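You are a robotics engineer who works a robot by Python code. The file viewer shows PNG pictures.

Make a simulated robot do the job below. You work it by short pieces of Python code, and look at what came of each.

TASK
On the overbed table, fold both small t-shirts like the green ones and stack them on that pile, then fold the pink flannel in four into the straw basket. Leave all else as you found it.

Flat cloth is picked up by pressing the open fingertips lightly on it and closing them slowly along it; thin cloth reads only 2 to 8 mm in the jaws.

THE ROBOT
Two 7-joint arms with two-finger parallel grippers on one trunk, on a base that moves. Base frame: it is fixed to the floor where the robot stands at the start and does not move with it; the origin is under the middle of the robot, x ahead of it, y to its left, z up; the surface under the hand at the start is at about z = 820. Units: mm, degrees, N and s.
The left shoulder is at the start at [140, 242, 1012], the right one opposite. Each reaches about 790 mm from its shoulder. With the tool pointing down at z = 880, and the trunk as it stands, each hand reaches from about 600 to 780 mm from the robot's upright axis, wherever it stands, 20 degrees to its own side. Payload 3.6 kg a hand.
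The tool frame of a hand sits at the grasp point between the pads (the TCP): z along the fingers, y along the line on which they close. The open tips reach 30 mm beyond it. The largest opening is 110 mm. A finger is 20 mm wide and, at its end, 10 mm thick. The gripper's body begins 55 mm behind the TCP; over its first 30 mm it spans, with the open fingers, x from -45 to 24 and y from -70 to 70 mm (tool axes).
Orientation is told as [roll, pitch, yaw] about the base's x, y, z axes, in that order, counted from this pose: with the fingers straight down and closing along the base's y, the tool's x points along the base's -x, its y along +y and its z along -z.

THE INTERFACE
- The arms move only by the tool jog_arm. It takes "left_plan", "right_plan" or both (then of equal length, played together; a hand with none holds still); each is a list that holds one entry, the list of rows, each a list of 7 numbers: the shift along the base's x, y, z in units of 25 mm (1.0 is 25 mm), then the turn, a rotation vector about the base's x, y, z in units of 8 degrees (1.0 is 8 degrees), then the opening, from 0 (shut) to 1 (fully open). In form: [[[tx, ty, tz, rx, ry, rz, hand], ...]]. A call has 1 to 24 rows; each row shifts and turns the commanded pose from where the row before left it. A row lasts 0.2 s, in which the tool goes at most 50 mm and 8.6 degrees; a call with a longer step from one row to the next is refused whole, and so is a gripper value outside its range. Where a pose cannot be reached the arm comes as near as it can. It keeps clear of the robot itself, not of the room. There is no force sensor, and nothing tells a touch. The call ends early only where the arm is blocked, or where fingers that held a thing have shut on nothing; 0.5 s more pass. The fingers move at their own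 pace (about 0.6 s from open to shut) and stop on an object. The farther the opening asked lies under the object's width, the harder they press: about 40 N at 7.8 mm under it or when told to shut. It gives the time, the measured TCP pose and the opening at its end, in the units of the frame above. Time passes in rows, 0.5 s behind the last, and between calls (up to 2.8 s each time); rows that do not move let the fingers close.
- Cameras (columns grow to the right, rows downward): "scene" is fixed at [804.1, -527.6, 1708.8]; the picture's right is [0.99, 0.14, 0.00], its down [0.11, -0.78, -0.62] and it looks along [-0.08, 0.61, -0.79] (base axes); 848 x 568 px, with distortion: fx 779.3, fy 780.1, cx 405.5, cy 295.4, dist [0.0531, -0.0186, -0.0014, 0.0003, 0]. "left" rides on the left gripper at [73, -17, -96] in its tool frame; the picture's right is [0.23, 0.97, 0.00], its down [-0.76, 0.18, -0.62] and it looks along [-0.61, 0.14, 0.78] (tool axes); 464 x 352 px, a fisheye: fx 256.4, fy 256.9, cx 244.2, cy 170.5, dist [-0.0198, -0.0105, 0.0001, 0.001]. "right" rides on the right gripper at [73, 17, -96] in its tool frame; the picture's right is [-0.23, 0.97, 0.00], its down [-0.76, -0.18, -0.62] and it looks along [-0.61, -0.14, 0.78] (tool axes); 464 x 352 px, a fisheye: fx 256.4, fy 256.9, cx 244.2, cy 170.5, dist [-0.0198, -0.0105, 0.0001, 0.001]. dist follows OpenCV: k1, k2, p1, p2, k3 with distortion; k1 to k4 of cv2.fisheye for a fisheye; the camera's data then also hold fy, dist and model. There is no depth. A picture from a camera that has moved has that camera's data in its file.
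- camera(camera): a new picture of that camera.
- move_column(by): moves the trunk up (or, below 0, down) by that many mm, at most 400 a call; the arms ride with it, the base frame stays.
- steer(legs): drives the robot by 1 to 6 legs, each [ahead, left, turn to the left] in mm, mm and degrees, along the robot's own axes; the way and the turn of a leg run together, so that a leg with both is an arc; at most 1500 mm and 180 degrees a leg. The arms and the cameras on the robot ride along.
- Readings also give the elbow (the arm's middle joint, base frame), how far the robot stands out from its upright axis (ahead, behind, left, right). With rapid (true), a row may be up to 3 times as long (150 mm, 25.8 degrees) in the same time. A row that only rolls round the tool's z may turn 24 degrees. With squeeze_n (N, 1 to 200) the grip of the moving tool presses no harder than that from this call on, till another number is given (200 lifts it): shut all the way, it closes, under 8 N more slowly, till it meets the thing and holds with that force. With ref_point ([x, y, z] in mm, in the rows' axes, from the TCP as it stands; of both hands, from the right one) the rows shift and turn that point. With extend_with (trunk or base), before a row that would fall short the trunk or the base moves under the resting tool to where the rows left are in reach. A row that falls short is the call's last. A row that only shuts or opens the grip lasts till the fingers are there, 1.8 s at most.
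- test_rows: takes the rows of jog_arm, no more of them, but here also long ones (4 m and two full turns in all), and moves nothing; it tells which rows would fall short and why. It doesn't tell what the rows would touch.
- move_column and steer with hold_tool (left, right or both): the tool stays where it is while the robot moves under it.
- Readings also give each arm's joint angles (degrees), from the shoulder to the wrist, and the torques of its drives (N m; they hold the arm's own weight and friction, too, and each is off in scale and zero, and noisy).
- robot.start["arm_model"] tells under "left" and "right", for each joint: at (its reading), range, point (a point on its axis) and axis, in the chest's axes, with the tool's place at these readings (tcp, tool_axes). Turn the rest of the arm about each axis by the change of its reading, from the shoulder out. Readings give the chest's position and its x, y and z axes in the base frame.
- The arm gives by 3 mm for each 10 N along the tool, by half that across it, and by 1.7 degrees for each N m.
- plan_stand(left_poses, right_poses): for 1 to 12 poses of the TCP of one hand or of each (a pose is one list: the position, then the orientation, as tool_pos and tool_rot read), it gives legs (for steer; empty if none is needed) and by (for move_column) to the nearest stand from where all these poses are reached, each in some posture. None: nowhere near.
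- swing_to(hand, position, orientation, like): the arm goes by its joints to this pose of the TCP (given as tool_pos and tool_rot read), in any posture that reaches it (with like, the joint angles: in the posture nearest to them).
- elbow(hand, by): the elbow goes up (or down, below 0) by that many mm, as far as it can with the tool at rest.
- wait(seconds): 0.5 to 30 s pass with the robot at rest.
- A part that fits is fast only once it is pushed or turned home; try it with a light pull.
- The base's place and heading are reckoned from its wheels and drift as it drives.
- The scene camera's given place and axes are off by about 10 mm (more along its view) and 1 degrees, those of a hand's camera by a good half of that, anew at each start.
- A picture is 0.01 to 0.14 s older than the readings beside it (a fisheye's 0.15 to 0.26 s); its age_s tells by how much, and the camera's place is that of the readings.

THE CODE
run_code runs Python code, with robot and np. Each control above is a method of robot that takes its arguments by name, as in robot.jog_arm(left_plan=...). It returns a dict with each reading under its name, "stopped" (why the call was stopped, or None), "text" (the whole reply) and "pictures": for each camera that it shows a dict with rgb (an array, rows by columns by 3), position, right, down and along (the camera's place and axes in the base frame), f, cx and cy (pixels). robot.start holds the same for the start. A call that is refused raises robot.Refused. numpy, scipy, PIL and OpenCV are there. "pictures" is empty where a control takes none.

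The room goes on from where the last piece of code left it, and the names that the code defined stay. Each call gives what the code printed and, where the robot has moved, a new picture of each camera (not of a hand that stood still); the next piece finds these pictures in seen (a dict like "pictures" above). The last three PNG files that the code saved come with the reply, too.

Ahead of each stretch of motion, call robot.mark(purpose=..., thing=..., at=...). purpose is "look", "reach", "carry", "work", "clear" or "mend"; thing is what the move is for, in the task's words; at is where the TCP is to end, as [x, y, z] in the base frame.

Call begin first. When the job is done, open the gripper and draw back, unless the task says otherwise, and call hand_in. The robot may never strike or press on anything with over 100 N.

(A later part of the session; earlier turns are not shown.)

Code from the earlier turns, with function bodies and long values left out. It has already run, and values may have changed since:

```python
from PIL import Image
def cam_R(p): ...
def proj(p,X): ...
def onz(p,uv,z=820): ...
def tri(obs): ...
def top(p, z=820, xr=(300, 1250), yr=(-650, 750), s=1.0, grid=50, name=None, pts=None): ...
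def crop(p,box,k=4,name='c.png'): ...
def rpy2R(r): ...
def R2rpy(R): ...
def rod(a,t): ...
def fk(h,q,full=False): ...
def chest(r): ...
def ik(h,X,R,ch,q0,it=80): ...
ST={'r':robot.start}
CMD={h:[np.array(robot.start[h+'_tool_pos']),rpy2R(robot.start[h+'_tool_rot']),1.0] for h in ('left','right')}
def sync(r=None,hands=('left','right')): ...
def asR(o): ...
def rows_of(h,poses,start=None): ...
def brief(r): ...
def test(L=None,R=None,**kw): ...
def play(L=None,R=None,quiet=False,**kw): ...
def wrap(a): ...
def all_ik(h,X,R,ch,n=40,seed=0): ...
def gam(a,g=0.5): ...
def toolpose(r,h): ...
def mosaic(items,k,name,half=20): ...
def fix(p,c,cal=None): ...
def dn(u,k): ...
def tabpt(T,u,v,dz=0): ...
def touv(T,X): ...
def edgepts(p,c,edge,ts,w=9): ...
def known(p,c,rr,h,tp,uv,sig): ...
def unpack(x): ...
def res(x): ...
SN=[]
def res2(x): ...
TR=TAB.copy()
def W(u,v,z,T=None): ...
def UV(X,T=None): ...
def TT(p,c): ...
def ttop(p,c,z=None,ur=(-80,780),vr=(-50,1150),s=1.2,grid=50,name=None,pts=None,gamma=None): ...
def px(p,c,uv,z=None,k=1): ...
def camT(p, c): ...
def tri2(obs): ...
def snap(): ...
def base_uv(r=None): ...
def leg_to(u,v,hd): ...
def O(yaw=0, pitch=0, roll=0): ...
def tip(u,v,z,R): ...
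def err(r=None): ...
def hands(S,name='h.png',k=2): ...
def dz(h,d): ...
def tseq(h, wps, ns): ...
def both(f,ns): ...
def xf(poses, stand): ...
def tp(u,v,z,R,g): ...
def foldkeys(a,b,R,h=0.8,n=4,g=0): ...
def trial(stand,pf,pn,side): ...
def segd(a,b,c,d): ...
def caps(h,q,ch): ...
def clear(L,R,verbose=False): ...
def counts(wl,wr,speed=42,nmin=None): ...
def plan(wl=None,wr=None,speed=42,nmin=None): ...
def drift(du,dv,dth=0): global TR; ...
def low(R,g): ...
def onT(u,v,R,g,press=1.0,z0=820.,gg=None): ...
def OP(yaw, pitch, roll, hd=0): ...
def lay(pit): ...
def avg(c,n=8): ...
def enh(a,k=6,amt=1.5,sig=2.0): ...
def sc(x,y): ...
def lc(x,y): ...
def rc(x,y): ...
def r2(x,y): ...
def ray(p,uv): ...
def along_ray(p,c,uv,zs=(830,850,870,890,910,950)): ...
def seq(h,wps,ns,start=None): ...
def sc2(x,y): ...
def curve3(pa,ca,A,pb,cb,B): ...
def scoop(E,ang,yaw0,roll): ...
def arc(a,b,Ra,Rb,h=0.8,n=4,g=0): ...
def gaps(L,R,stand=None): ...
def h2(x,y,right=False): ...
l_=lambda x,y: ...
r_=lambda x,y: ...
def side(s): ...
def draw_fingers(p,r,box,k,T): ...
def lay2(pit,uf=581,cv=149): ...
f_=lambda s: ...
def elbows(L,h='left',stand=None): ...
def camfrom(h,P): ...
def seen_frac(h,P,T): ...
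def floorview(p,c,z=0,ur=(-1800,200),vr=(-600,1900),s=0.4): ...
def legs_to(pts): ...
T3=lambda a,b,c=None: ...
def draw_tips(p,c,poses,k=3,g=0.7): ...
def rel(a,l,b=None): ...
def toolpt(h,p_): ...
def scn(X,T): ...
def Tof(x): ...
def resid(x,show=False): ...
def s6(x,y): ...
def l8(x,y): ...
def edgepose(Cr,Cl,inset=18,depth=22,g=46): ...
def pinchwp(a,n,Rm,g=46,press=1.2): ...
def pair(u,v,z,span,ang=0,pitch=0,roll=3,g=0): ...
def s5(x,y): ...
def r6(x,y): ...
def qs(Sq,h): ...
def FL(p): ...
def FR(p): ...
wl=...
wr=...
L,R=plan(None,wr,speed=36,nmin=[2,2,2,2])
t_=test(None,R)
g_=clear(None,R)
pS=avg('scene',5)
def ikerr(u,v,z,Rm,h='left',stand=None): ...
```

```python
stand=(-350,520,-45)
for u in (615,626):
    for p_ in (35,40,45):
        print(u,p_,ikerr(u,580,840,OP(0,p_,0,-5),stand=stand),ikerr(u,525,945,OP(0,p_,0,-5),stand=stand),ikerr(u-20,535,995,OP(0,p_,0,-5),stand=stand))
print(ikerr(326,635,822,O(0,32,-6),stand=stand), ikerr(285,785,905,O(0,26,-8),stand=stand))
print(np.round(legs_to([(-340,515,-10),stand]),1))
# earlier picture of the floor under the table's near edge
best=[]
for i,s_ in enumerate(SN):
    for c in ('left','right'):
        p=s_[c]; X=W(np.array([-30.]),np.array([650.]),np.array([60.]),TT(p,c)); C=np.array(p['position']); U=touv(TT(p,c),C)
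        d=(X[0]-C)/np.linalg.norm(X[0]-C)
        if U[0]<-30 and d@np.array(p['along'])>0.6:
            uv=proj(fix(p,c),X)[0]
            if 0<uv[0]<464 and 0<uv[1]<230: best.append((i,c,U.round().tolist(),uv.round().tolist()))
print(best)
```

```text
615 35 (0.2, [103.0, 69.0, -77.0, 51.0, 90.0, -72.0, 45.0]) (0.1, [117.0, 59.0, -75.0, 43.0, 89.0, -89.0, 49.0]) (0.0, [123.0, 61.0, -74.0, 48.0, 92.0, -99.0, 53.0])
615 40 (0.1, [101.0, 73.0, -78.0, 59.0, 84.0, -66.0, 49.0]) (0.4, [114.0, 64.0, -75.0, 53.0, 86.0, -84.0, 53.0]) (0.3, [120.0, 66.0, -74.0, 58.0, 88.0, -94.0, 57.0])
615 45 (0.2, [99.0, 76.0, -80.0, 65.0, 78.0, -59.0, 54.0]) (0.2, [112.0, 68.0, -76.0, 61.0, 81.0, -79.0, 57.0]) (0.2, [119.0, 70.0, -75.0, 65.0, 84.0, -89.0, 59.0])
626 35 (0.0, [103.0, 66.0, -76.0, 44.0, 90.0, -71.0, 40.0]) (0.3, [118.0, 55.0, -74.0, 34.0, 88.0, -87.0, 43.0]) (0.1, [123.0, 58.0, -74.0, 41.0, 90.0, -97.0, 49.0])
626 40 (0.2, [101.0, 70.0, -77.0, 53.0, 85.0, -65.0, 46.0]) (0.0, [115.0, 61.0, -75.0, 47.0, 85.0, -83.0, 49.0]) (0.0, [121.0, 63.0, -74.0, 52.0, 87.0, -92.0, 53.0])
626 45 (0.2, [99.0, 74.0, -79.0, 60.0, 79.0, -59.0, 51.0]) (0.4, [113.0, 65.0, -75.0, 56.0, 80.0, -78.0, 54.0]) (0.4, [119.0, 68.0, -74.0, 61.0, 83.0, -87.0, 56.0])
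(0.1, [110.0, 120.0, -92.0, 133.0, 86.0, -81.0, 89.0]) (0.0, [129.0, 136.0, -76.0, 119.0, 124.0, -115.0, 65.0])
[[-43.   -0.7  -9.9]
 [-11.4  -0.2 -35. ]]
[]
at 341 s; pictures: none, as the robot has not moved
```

```python
stand=(-350,512,-40)
print(ikerr(622,525,945,OP(0,38,0,-6),stand=stand),ikerr(622,580,840,OP(0,38,0,-6),stand=stand))
robot.mark(purpose='reach',thing='pink flannel',at=[float(x) for x in W(310,636,905)])
r=robot.steer(legs=legs_to([(-340,512,-9),stand]),hold_tool='left'); ST['r']=r; sync(); brief(r); print(base_uv()); print(r['text'][-200:])
for h in ('left','right'): X=CMD[h][0]+30*CMD[h][1][:,2]; print(h,UV(X),X[2].round(1))
L,R=plan([(305,705,900,O(0,29,-7),58),(322,640,880,O(0,31,-7),62)],None,speed=36); t_=test(L,None); print(len(L),t_,clear(L,None))
if t_.startswith('every') and not r['stopped']:
    r=play(L,None); S=snap(); hands(S,'h.png'); Image.fromarray(draw_fingers(S['scene'],ST['r'],(320,170,520,370),5,TR)).save('s.png')
```

```text
(0.2, [116.0, 51.0, -74.0, 39.0, 87.0, -83.0, 45.0]) (0.0, [102.0, 61.0, -75.0, 48.0, 86.0, -68.0, 42.0])
t 346.9 stopped None base [57.7, 209.0, -51.3] trunk [-131.0, 632.0]
  left [720.0, 359.0, 931.3] [-9.0, -25.6, -7.5] w 51.4 q [139.8, 128.2, -82.9, 119.6, 125.1, -123.5, 71.9] elb [447.0, 530.0, 928.8]
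  right [520.5, -204.0, 901.1] [8.7, -23.8, -54.5] w 28.6 q [110.3, -3.4, -79.6, 75.8, 99.7, -106.3, 112.6] elb [188.1, -265.2, 1020.1]
[-347.97  515.48  -39.94]
ing: [57.7, 209.0, -51.3]
stands out: [630.0, 320.0, 660.0, 300.0]
chest position: [134.9, 112.4, 1021.7]
chest axes: [[0.5887, -0.7346, -0.3374], [0.7803, 0.6255, -0.0004], [0.2113, -0.2631, 0.9414]]
left [284.9 789.1] 904.6
right [198.9 196.8] 874.0
5 every row is in reach [308, 308, 308, 308, 280]
t 348.4 stopped None base [57.7, 209.0, -51.3] trunk [-131.0, 632.0]
  left [724.4, 204.5, 905.6] [-8.0, -30.8, -7.1] w 60.4 q [139.1, 110.9, -100.3, 131.3, 104.0, -107.3, 94.2] elb [526.1, 494.1, 965.0]
  right [520.9, -203.9, 902.0] [8.7, -23.8, -54.5] w 28.6 q [110.4, -3.4, -79.5, 75.8, 99.7, -106.4, 112.6] elb [188.1, -265.2, 1020.1]
at 348 s; pictures: scene, right, left, h.png, s.png
```

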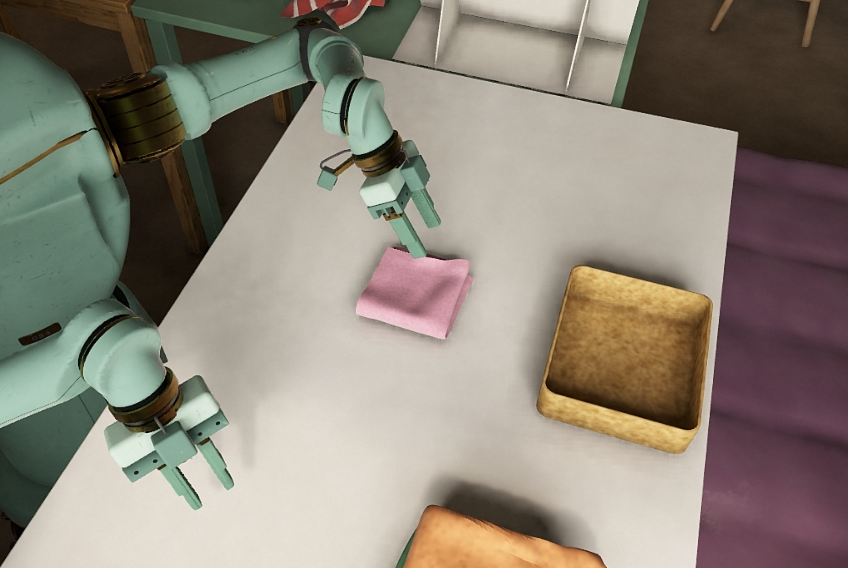

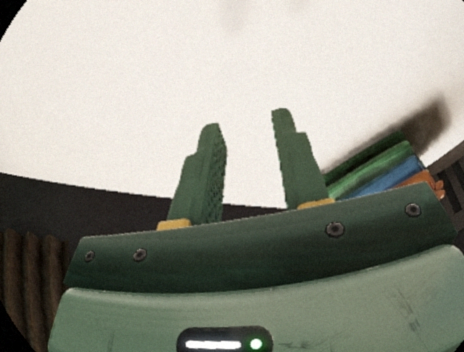

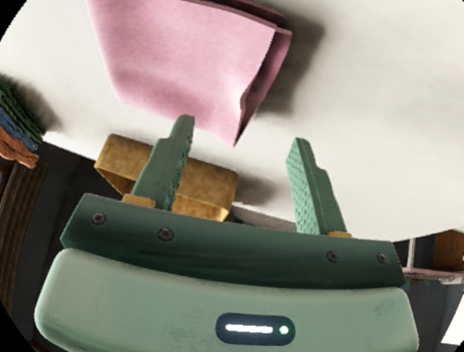

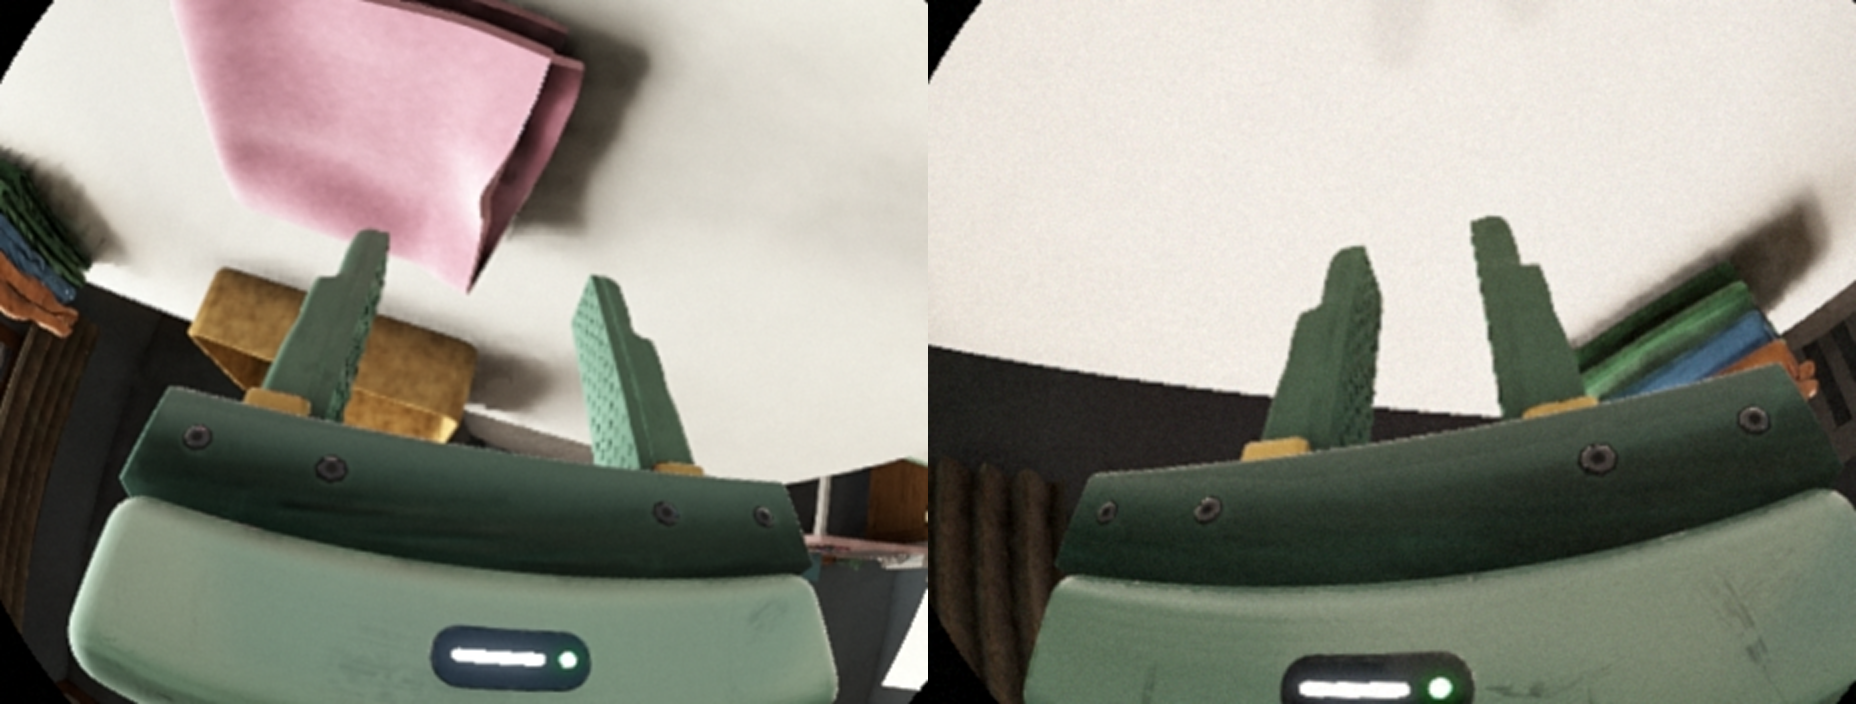

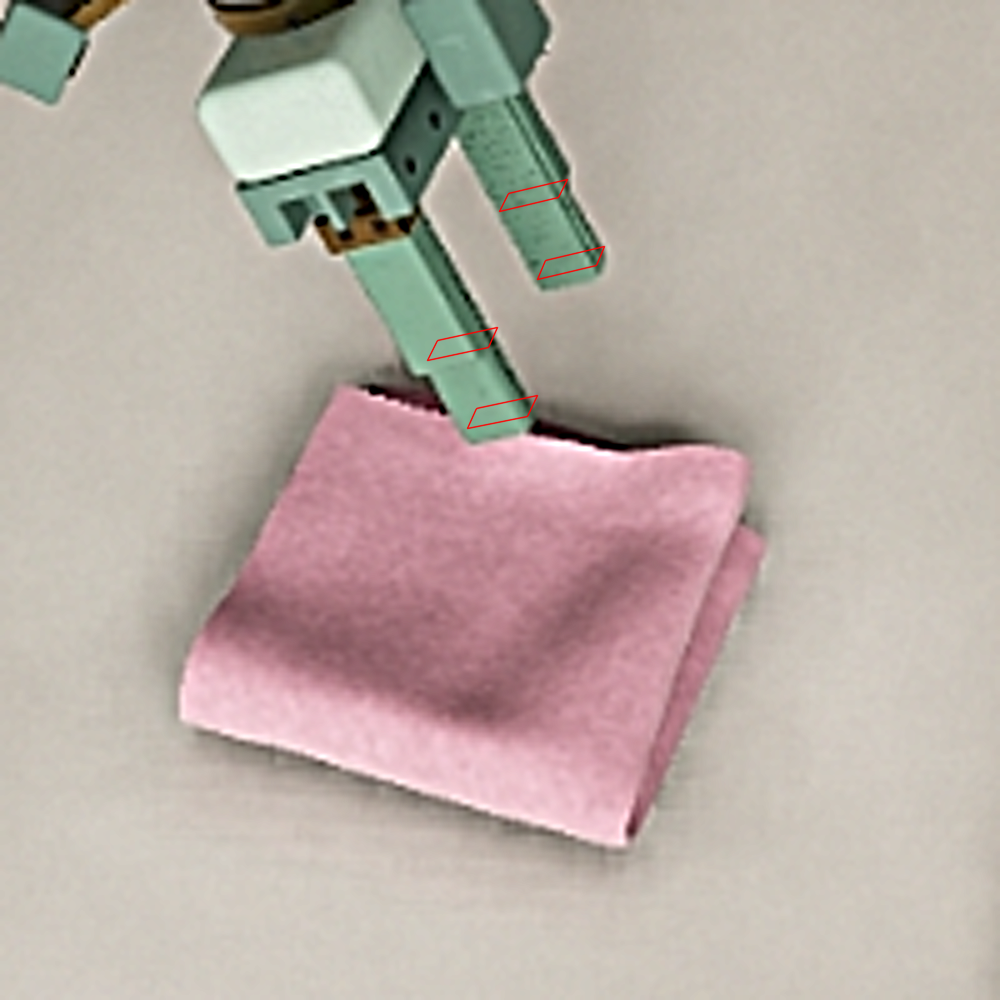

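```python
pL=avg('left',5); pS=avg('scene',4)
Image.fromarray(enh(gam(pL['rgb'][0:160,170:330],0.55),7,1.0)).save('l.png')
print('lowest',px(pL,'left',[h2(567,30,False)],822),'third',px(pL,'left',[h2(582,66,False),h2(535,185,False)],829),'top',px(pL,'left',[h2(548,58,False),h2(500,170,False)],833),'far',px(pL,'left',[h2(470,290,False)],842))
def s5(x,y): return (np.array([x,y])+0.5)/5-0.5+[320,170]
print(tri2([(pS,'scene',s5(337,387)),(pL,'left',h2(548,58,False))]), tri2([(pS,'scene',s5(748,460)),(pL,'left',h2(470,290,False))]))
print('scene lower far-left corner',px(pS,'scene',[s5(765,540)],828),'fold',px(pS,'scene',[s5(182,718),s5(630,845)],828))
print('basket in left cam',px(pL,'left',[h2(222,268,False),h2(476,348,False)],821))
```

```text
lowest [[268.3 639.3]] third [[274.5 646.7]
 [334.5 648.2]] top [[272.9 636.6]
 [327.7 633.9]] far [[409.5 637.9]]
(array([264. , 635.1, 843.3]), [1.6, 1.6]) (array([387.7, 637.2, 852.6]), [0.3, 0.3])
scene lower far-left corner [[396.7 629.6]] fold [[257.6 514.6]
 [389.4 512.8]]
basket in left cam [[533.4 448.9]
 [540.  657.3]]
at 348 s; pictures: l.png
```

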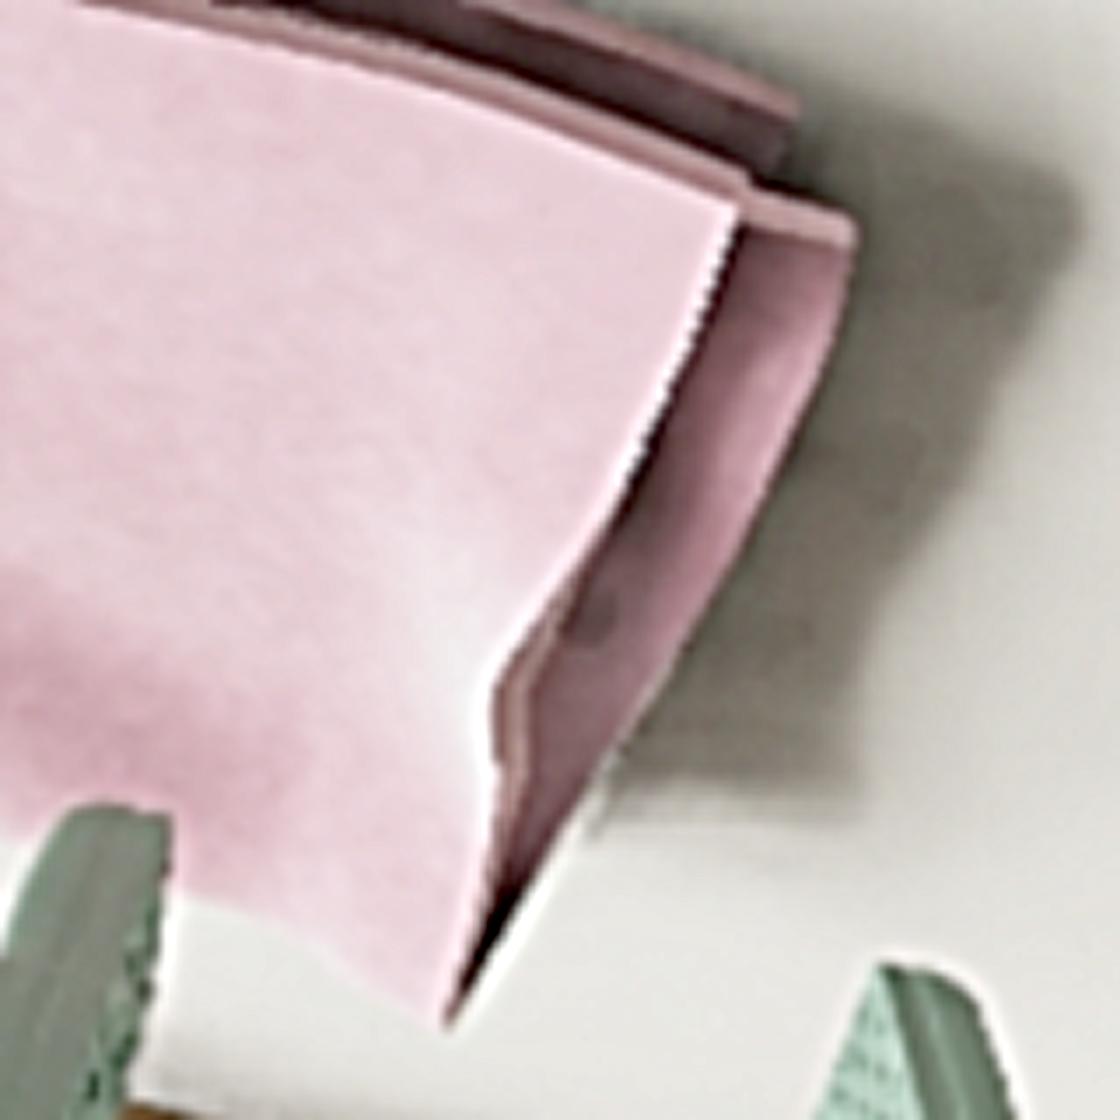

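```python
RL=O(0,31,-6); g=58; uc=331; vi=606
wl=[(uc,vi+g/2,850,RL,g),onT(uc,vi+g/2,RL,g,1.5),onT(uc,vi+5,O(0,31,-8),10,1.5,gg=0),onT(uc,vi+5,O(0,31,-8),10,0.5,gg=0),(uc+3,vi-2,868,O(0,32,-12),0)]
L,R=plan(wl,None,speed=26,nmin=[1,2,8,2,2]); t_=test(L,None); print(len(L),t_,elbows(L)[0][::3])
if t_.startswith('every'):
    robot.mark(purpose='reach',thing='pink flannel',at=[float(x) for x in L[-4][0]])
    r=play(L,None,squeeze_n=30); err(); S=snap(); Image.fromarray(enh(gam(S['left']['rgb'],0.65),3,0.8)).save('l.png'); Image.fromarray(enh(S['scene']['rgb'][180:380,320:520],5,1.0)).save('s.png')
```

```text
16 every row is in reach [(55, 886, 963), (52, 887, 959), (58, 885, 962), (63, 882, 964), (67, 880, 966), (70, 879, 968)]
t 352.0 stopped None base [57.7, 209.0, -51.3] trunk [-131.0, 632.0]
  left [729.1, 170.1, 893.0] [-13.9, -31.4, -4.2] w 8.2 q [140.6, 108.1, -106.5, 130.7, 97.4, -97.8, 95.5] elb [538.0, 484.0, 967.9]
  right [521.0, -204.2, 901.2] [8.7, -23.7, -54.5] w 28.6 q [110.4, -3.4, -79.5, 75.8, 99.7, -106.4, 112.7] elb [188.0, -265.1, 1019.0]
   left cmd z 892.9 meas-cmd [-0.1   0.29  0.11] tq [2.6, -6.2, 6.57, 0.96, -0.24, 0.06, 0.14] w 8.2
   right cmd z 901.1 meas-cmd [ 0.5 -0.2  0.1] tq [15.65, 0.99, 7.76, 0.67, -0.3, -0.08, -0.01] w 28.6
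at 352 s; pictures: scene, left, l.png, s.png
```

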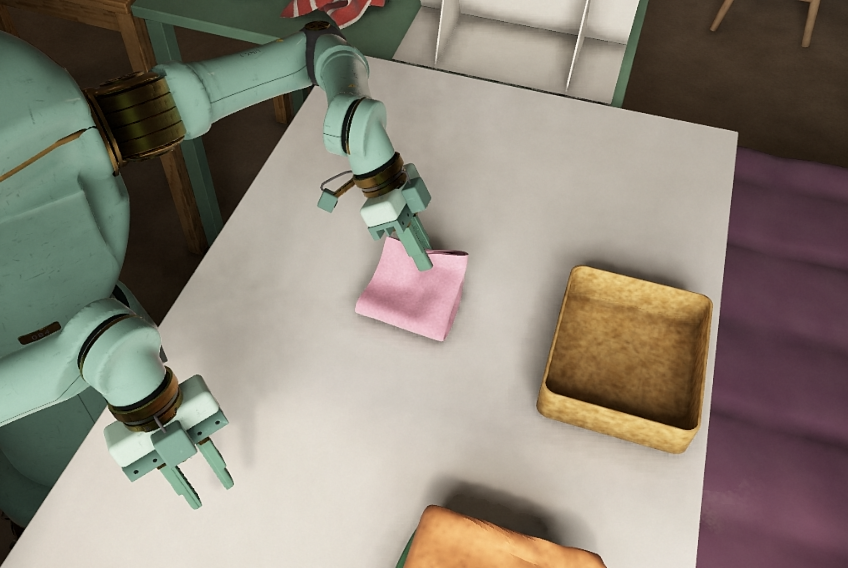

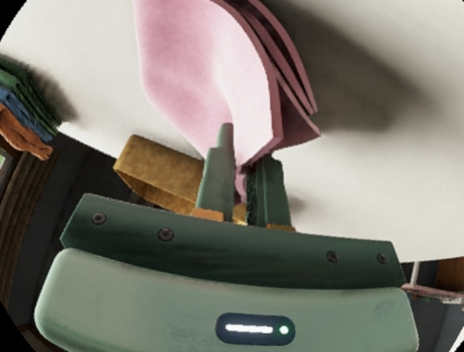

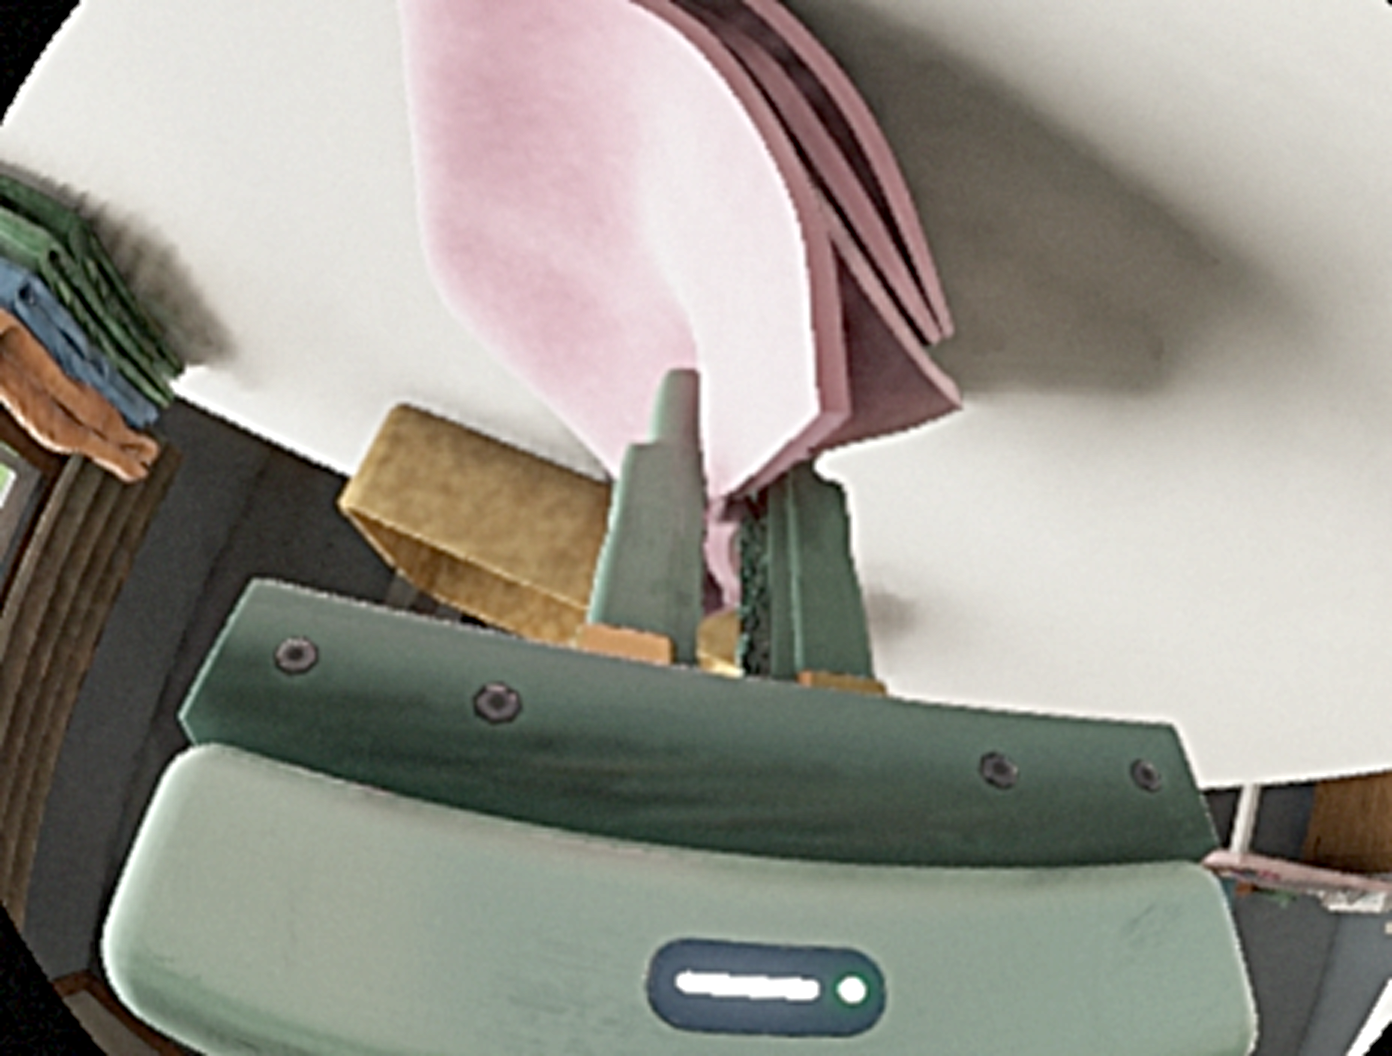

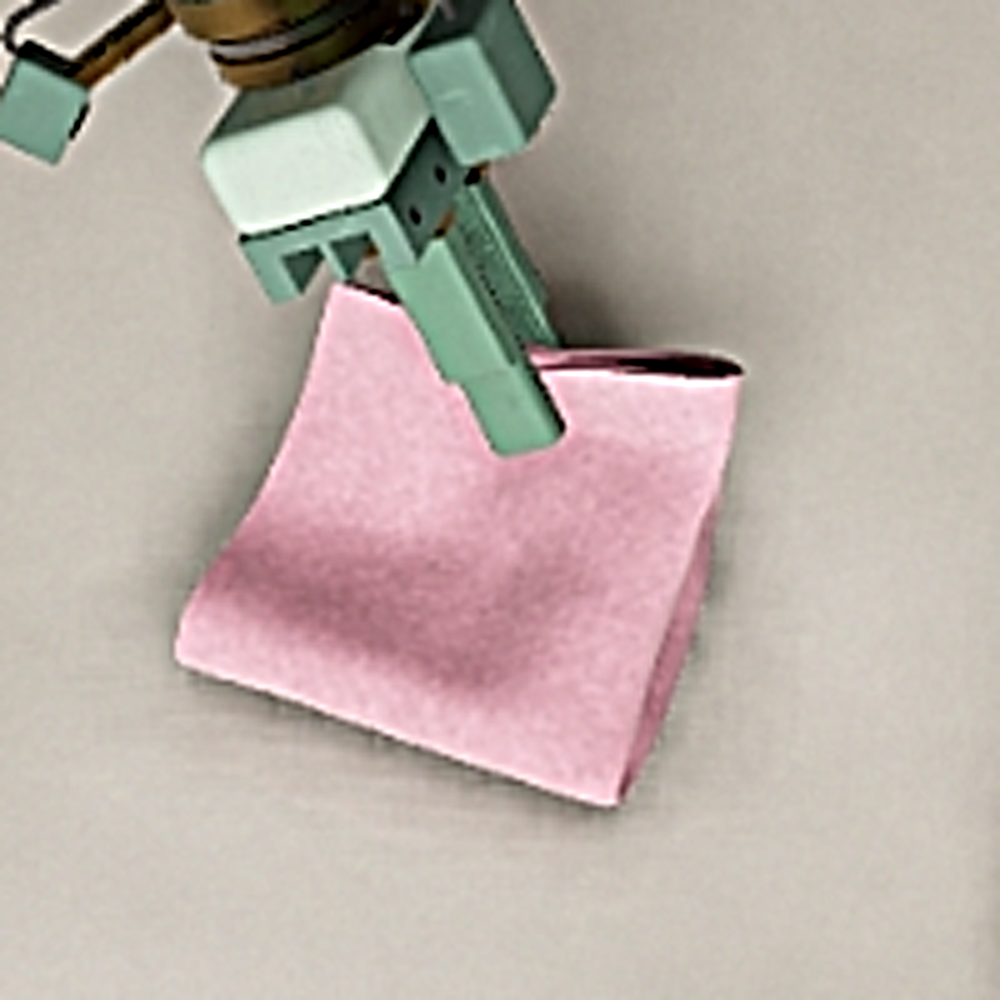

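```python
wl=[(355,580,935,O(0,33,-15),0),(430,562,990,OP(0,35,-17,-2),0),(540,552,995,OP(0,37,-18,-4),0),(622,548,978,OP(0,38,-18,-5),0)]
L,R=plan(wl,None,speed=32); t_=test(L,None); print(len(L),t_,elbows(L)[0][::3],qs(L,'left')[-1].round())
if t_.startswith('every'):
    robot.mark(purpose='carry',thing='pink flannel',at=[float(x) for x in W(606,584,862)])
    r=play(L,None); err(); S=snap(); Image.fromarray(enh(gam(S['left']['rgb'],0.65),3,0.8)).save('l.png'); Image.fromarray(draw_fingers(S['scene'],ST['r'],(500,170,750,470),4,TR)).save('s.png')
```

```text
13 every row is in reach [(82, 873, 976), (119, 848, 1006), (153, 812, 1040), (183, 765, 1063), (216, 674, 1072)] [129.  56. -98.  35. 116. -74.  39.]
t 355.1 stopped None base [57.7, 209.0, -51.3] trunk [-131.0, 632.0]
  left [999.5, 62.4, 1000.6] [-22.5, -35.5, -2.6] w 8.1 q [128.1, 55.6, -95.6, 34.4, 115.2, -74.5, 39.5] elb [642.0, 250.9, 1072.0]
  right [521.0, -203.8, 901.5] [8.7, -23.8, -54.5] w 28.6 q [110.3, -3.4, -79.6, 75.8, 99.7, -106.3, 112.6] elb [188.0, -264.9, 1020.1]
   left cmd z 1000.5 meas-cmd [0.09 0.31 0.12] tq [14.26, -3.78, 4.1, 1.28, 0.22, 0.63, -0.06] w 8.1
   right cmd z 901.1 meas-cmd [0.5 0.2 0.4] tq [14.51, 0.99, 7.66, 0.35, -0.4, 0.03, -0.05] w 28.6
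at 355 s; pictures: scene, left, l.png, s.png
```

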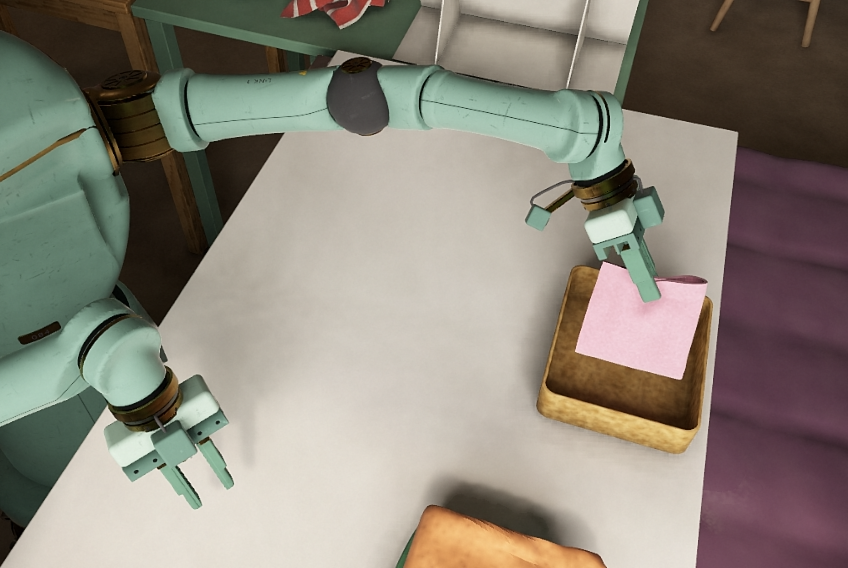

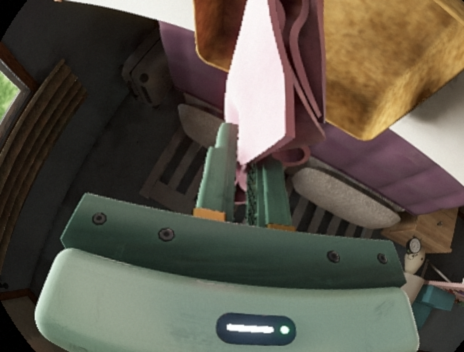

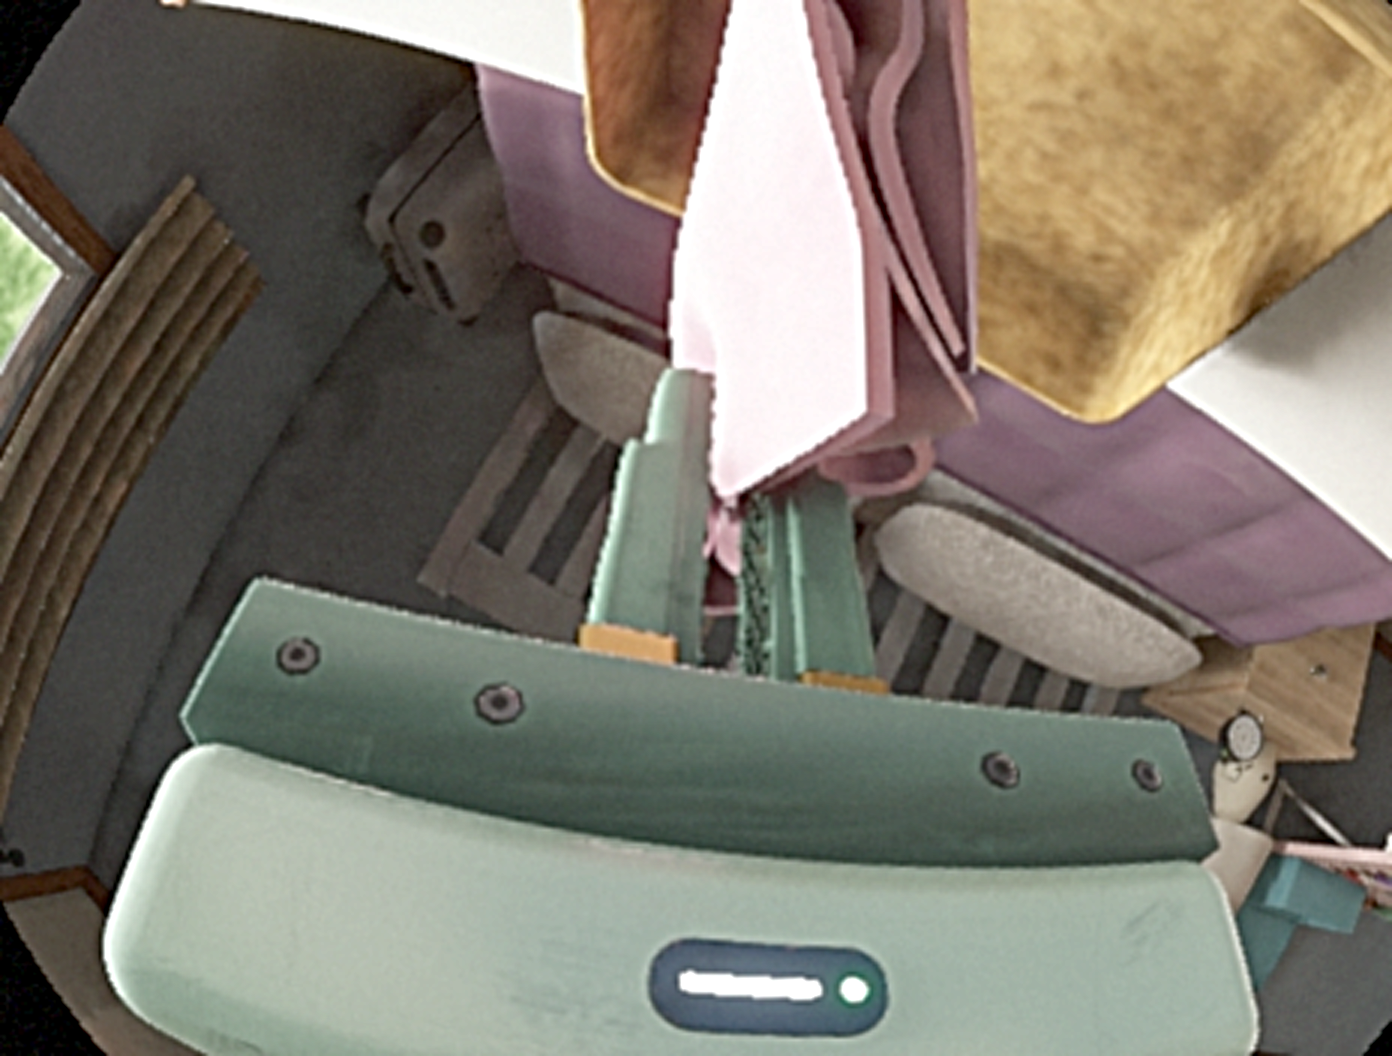

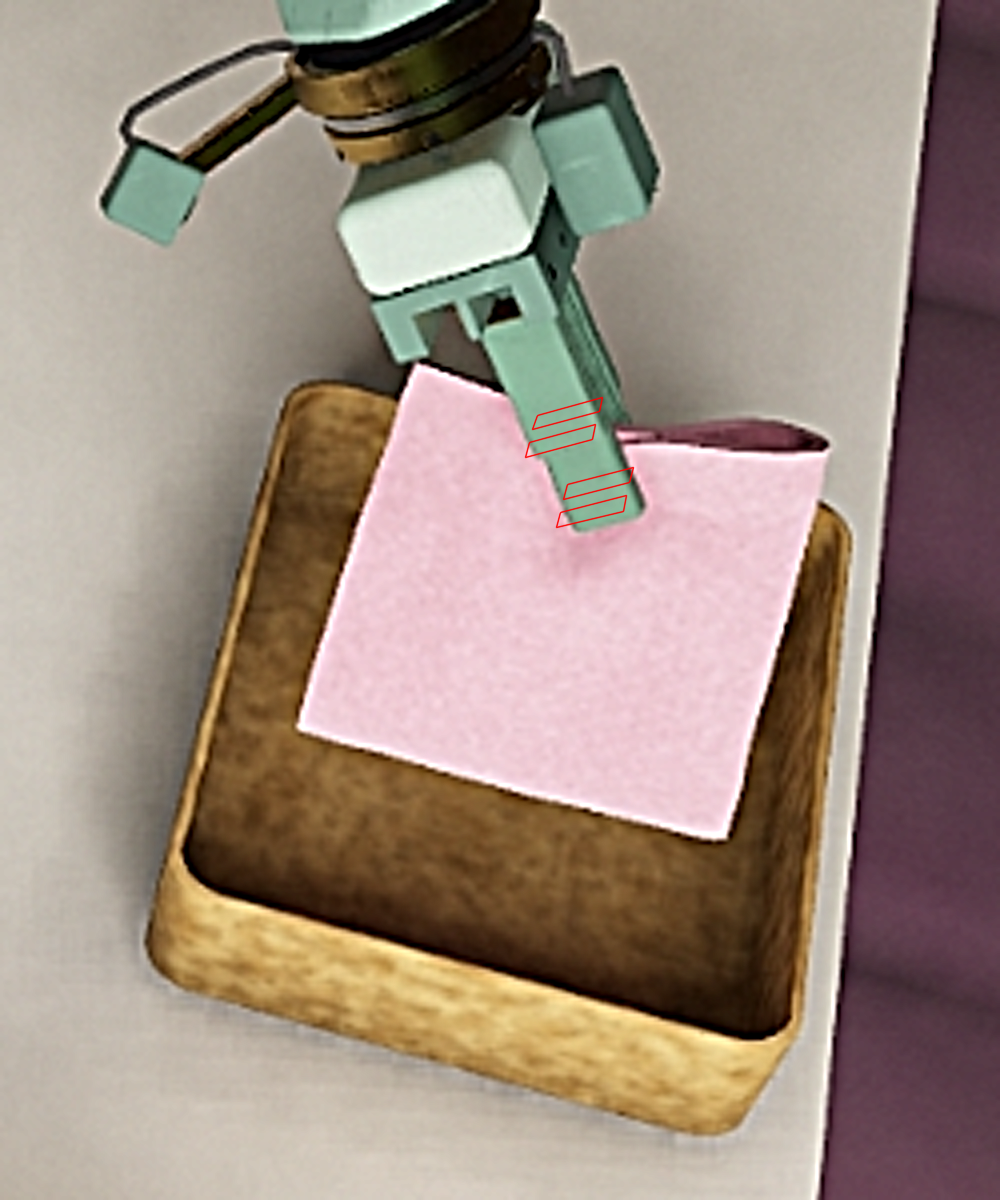

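```python
def s4(x,y): return (np.array([x,y])+0.5)/4-0.5+[500,170]
pS=S['scene']
for z in (870,880,890,900): print(z,px(pS,'scene',[s4(298,727),s4(727,838)],z).tolist())
print('tips',px(pS,'scene',[s4(608,522)],976))
def body_pts(P,Rm,g):
    pts=[]
    for x in np.linspace(-45,24,8):
        for y in np.linspace(-70,70,15):
            for z in (-55,-70,-85,-110): pts.append((x,y,z))
    for x in (-12,12):
        for sy in (-1,1):
            for z in np.linspace(-55,30,18): pts+= [(x,sy*(g/2+13),z),(x,sy*g/2,z)]
    for x in (50,73,98):
        for y in (-42,-17,8):
            for z in (-76,-96,-125): pts.append((x,y,z))
    X=np.array(pts,float)@Rm.T+P; U=touv(TR,X); return np.c_[U[:,0]+4,U[:,1],X[:,2]]
def rimgap(Sq):
    out=[]
    for P,Rm,g in Sq:
        B=body_pts(P,Rm,max(g*110,8)); du=np.maximum(np.abs(B[:,0]-626)-93.5,0); 
        # distance to the wall ring (centre line u 532.5..719.5, v 442.5..654.5)
        ax=np.abs(B[:,0]-626)-93.5; ay=np.abs(B[:,1]-548.5)-106
        d=np.where((ax<0)&(ay<0),np.minimum(-ax,-ay),np.hypot(np.maximum(ax,0),np.maximum(ay,0)))
        d=np.maximum(d-3,0); dz=np.maximum(B[:,2]-880,0); out.append(int(np.hypot(d,dz).min()))
    return out
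def BO(p,rl): return OP(0,p,rl,-5)
wl=[(623,520,938,BO(38,-20),0),(624,522,915,BO(38,-20),0),(625,550,882,BO(37,-17),0),(626,574,856,BO(36,-13),0),(626,584,844,BO(35,-11),0)]
L,R=plan(wl,None,speed=22); print(len(L),test(L,None),rimgap(L),qs(L,'left')[[0,-1]].round())
```

```text
870 [[558.8, 517.3], [694.0, 518.3]]
880 [[558.3, 510.0], [691.9, 511.0]]
890 [[557.8, 502.7], [689.8, 503.7]]
900 [[557.3, 495.4], [687.7, 496.4]]
tips [[627.2 541.9]]
10 every row is in reach [109, 96, 80, 73, 66, 53, 35, 23, 13, 7] [[126.  56. -96.  37. 115. -72.  40.]
 [114.  59. -98.  37. 114. -62.  32.]]
at 357 s; pictures: scene
```

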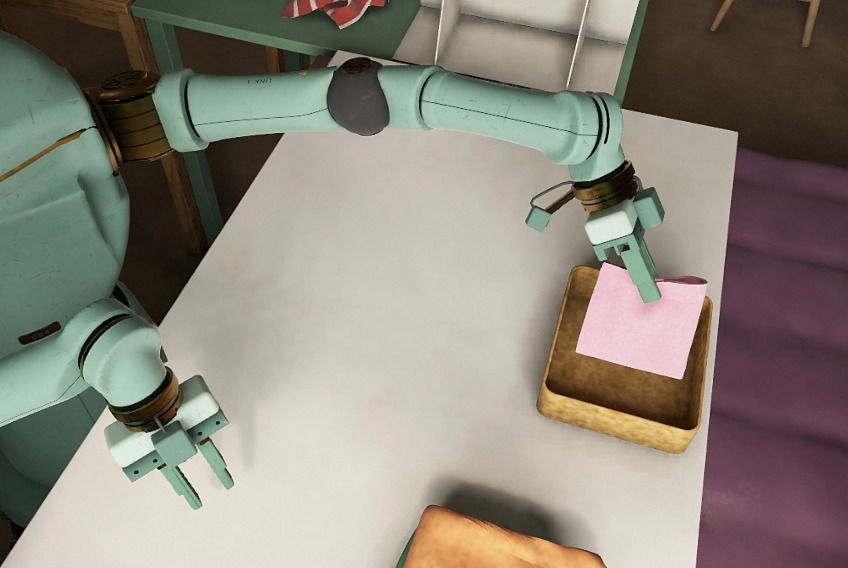

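```python
wl=[(623,523,940,BO(38,-20),0),(623,522,915,BO(38,-20),0),(623,546,884,BO(37,-15),0),(623,568,858,BO(36,-8),0),(623,578,846,BO(35,-4),0)]
L,R=plan(wl,None,speed=22); t_=test(L,None); g_=rimgap(L); print(len(L),t_,g_)
if t_.startswith('every') and min(g_)>=12:
    robot.mark(purpose='carry',thing='pink flannel',at=[float(x) for x in L[-1][0]])
    r=play(L,None); err(); S=snap(); Image.fromarray(enh(gam(S['left']['rgb'],0.65),3,0.8)).save('l.png'); Image.fromarray(enh(S['scene']['rgb'][200:470,500:750],4,0.8)).save('s.png')
```

```text
10 every row is in reach [110, 98, 83, 75, 66, 56, 41, 31, 22, 16]
t 359.3 stopped None base [57.7, 209.0, -51.3] trunk [-131.0, 632.0]
  left [1005.9, 85.2, 870.2] [-5.3, -34.8, -13.1] w 7.6 q [116.4, 58.5, -102.1, 40.9, 106.5, -63.3, 38.1] elb [648.2, 261.2, 1027.0]
  right [520.8, -204.3, 901.1] [8.7, -23.8, -54.5] w 28.6 q [110.3, -3.4, -79.6, 75.8, 99.7, -106.3, 112.6] elb [188.0, -265.1, 1019.2]
   left cmd z 870.5 meas-cmd [-0.04 -0.38 -0.31] tq [13.24, -0.21, 3.72, -0.71, -0.32, -0.13, -0.08] w 7.6
   right cmd z 901.1 meas-cmd [ 0.3 -0.3  0. ] tq [14.84, 0.71, 7.61, 0.43, -0.35, -0.02, -0.05] w 28.6
at 359 s; pictures: scene, left, l.png, s.png
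```

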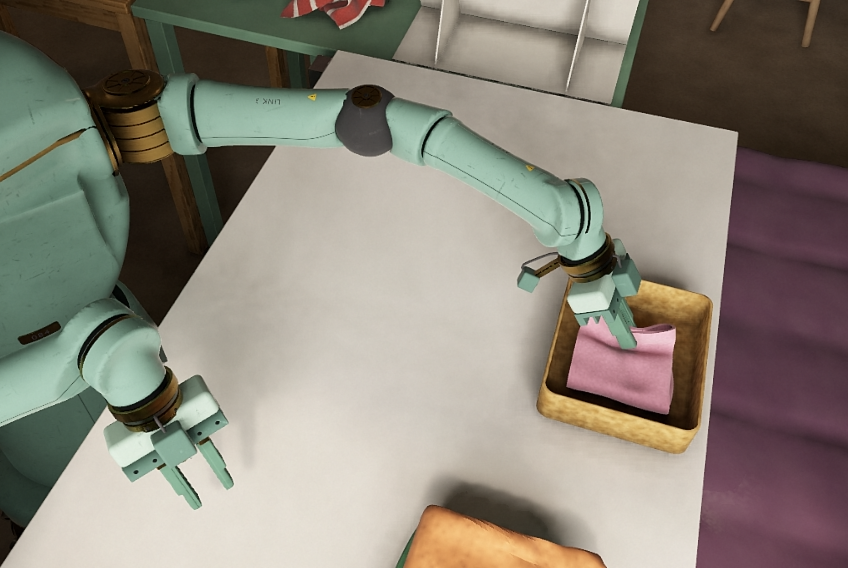

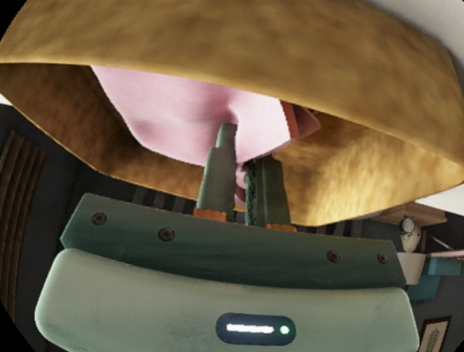

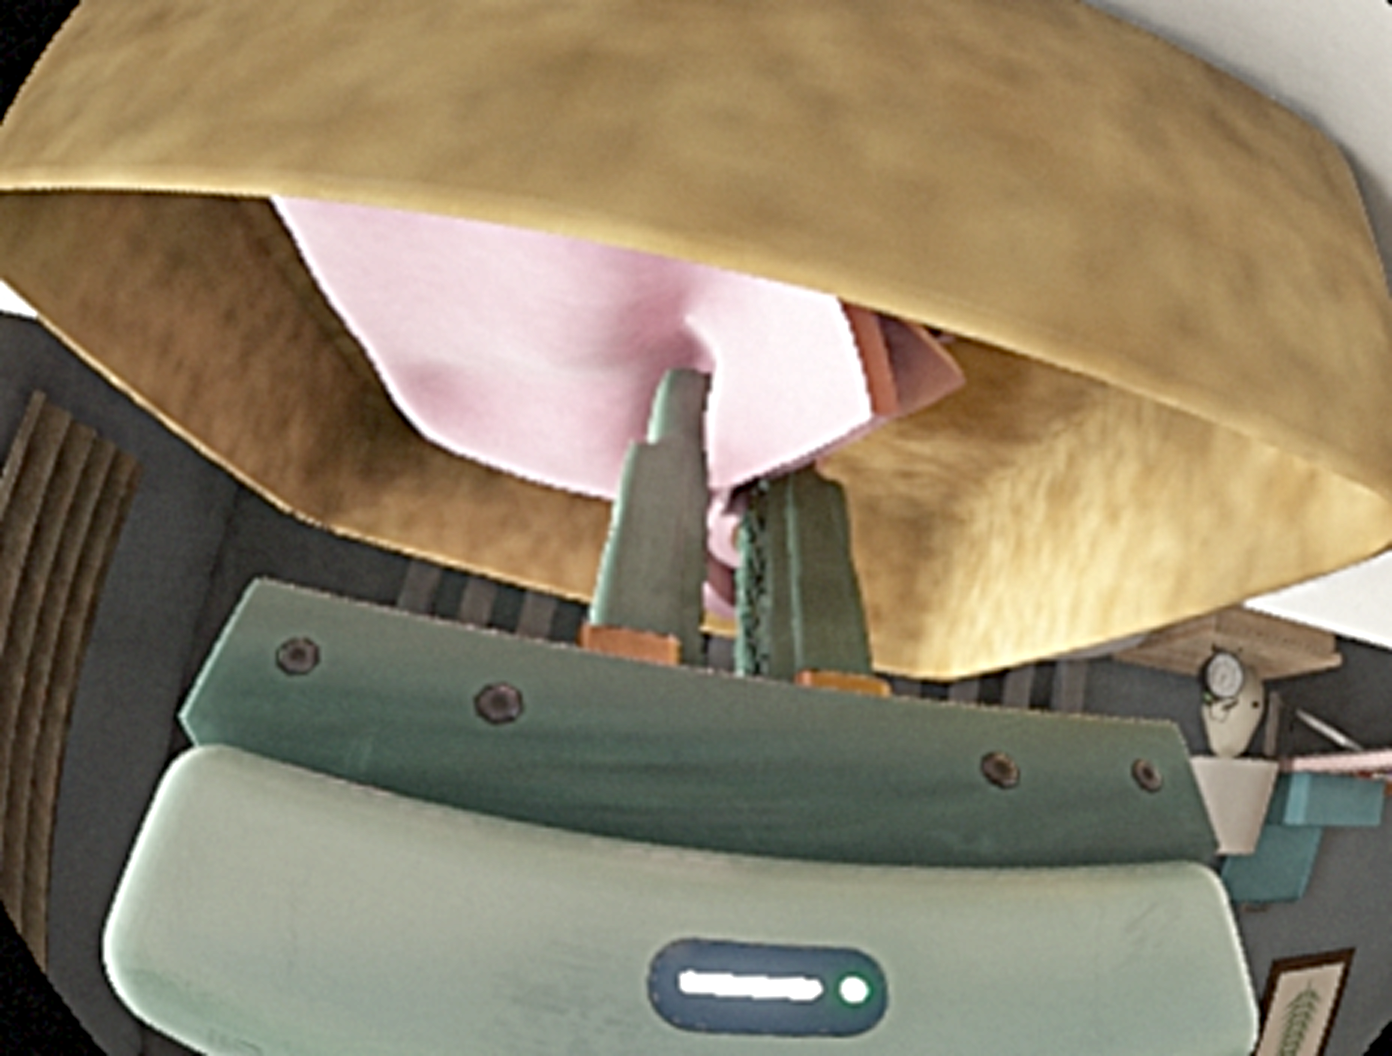

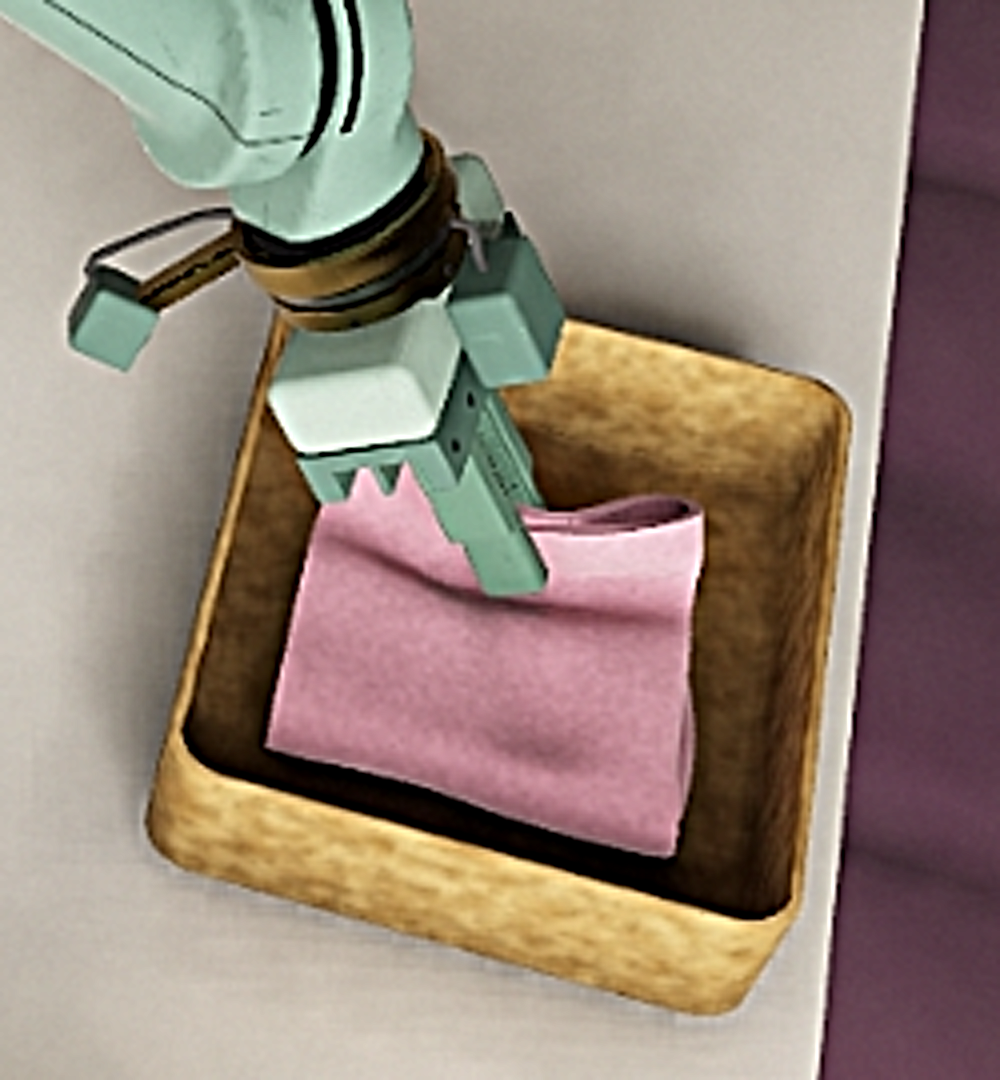

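```python
wl=[(623,590,847,BO(35,-2),26),(623,603,849,BO(35,0),46),(621,606,885,BO(35,0),46),(606,606,935,BO(35,0),50)]
L,R=plan(wl,None,speed=26,nmin=[2,2,2,2]); t_=test(L,None); g_=rimgap(L); print(len(L),t_,g_)
if t_.startswith('every') and min(g_)>=7:
    robot.mark(purpose='clear',thing='pink flannel',at=[float(x) for x in L[-1][0]])
    r=play(L,None); err(); S=snap(); Image.fromarray(enh(gam(S['left']['rgb'],0.65),3,0.8)).save('l.png'); Image.fromarray(enh(S['scene']['rgb'][200:470,500:750],4,0.8)).save('s.png')
```

```text
9 every row is in reach [19, 20, 20, 9, 9, 8, 16, 32, 48]
t 362.0 stopped None base [57.7, 209.0, -51.3] trunk [-131.0, 632.0]
  left [995.1, 115.5, 958.9] [-0.2, -35.0, -16.0] w 48.8 q [129.1, 62.4, -102.7, 47.3, 103.8, -78.4, 43.1] elb [641.0, 288.1, 1063.0]
  right [521.0, -204.2, 901.0] [8.7, -23.8, -54.5] w 28.6 q [110.1, -3.4, -79.6, 75.7, 99.5, -106.2, 112.5] elb [188.0, -264.9, 1019.9]
   left cmd z 959.6 meas-cmd [ 0.8   0.76 -0.67] tq [13.04, -4.63, 5.13, 0.15, -0.11, 0.28, -0.02] w 48.8
   right cmd z 901.1 meas-cmd [ 0.5 -0.2 -0.1] tq [15.03, 0.72, 7.65, 0.63, -0.35, -0.02, 0.02] w 28.6
at 362 s; pictures: scene, left, l.png, s.png
```

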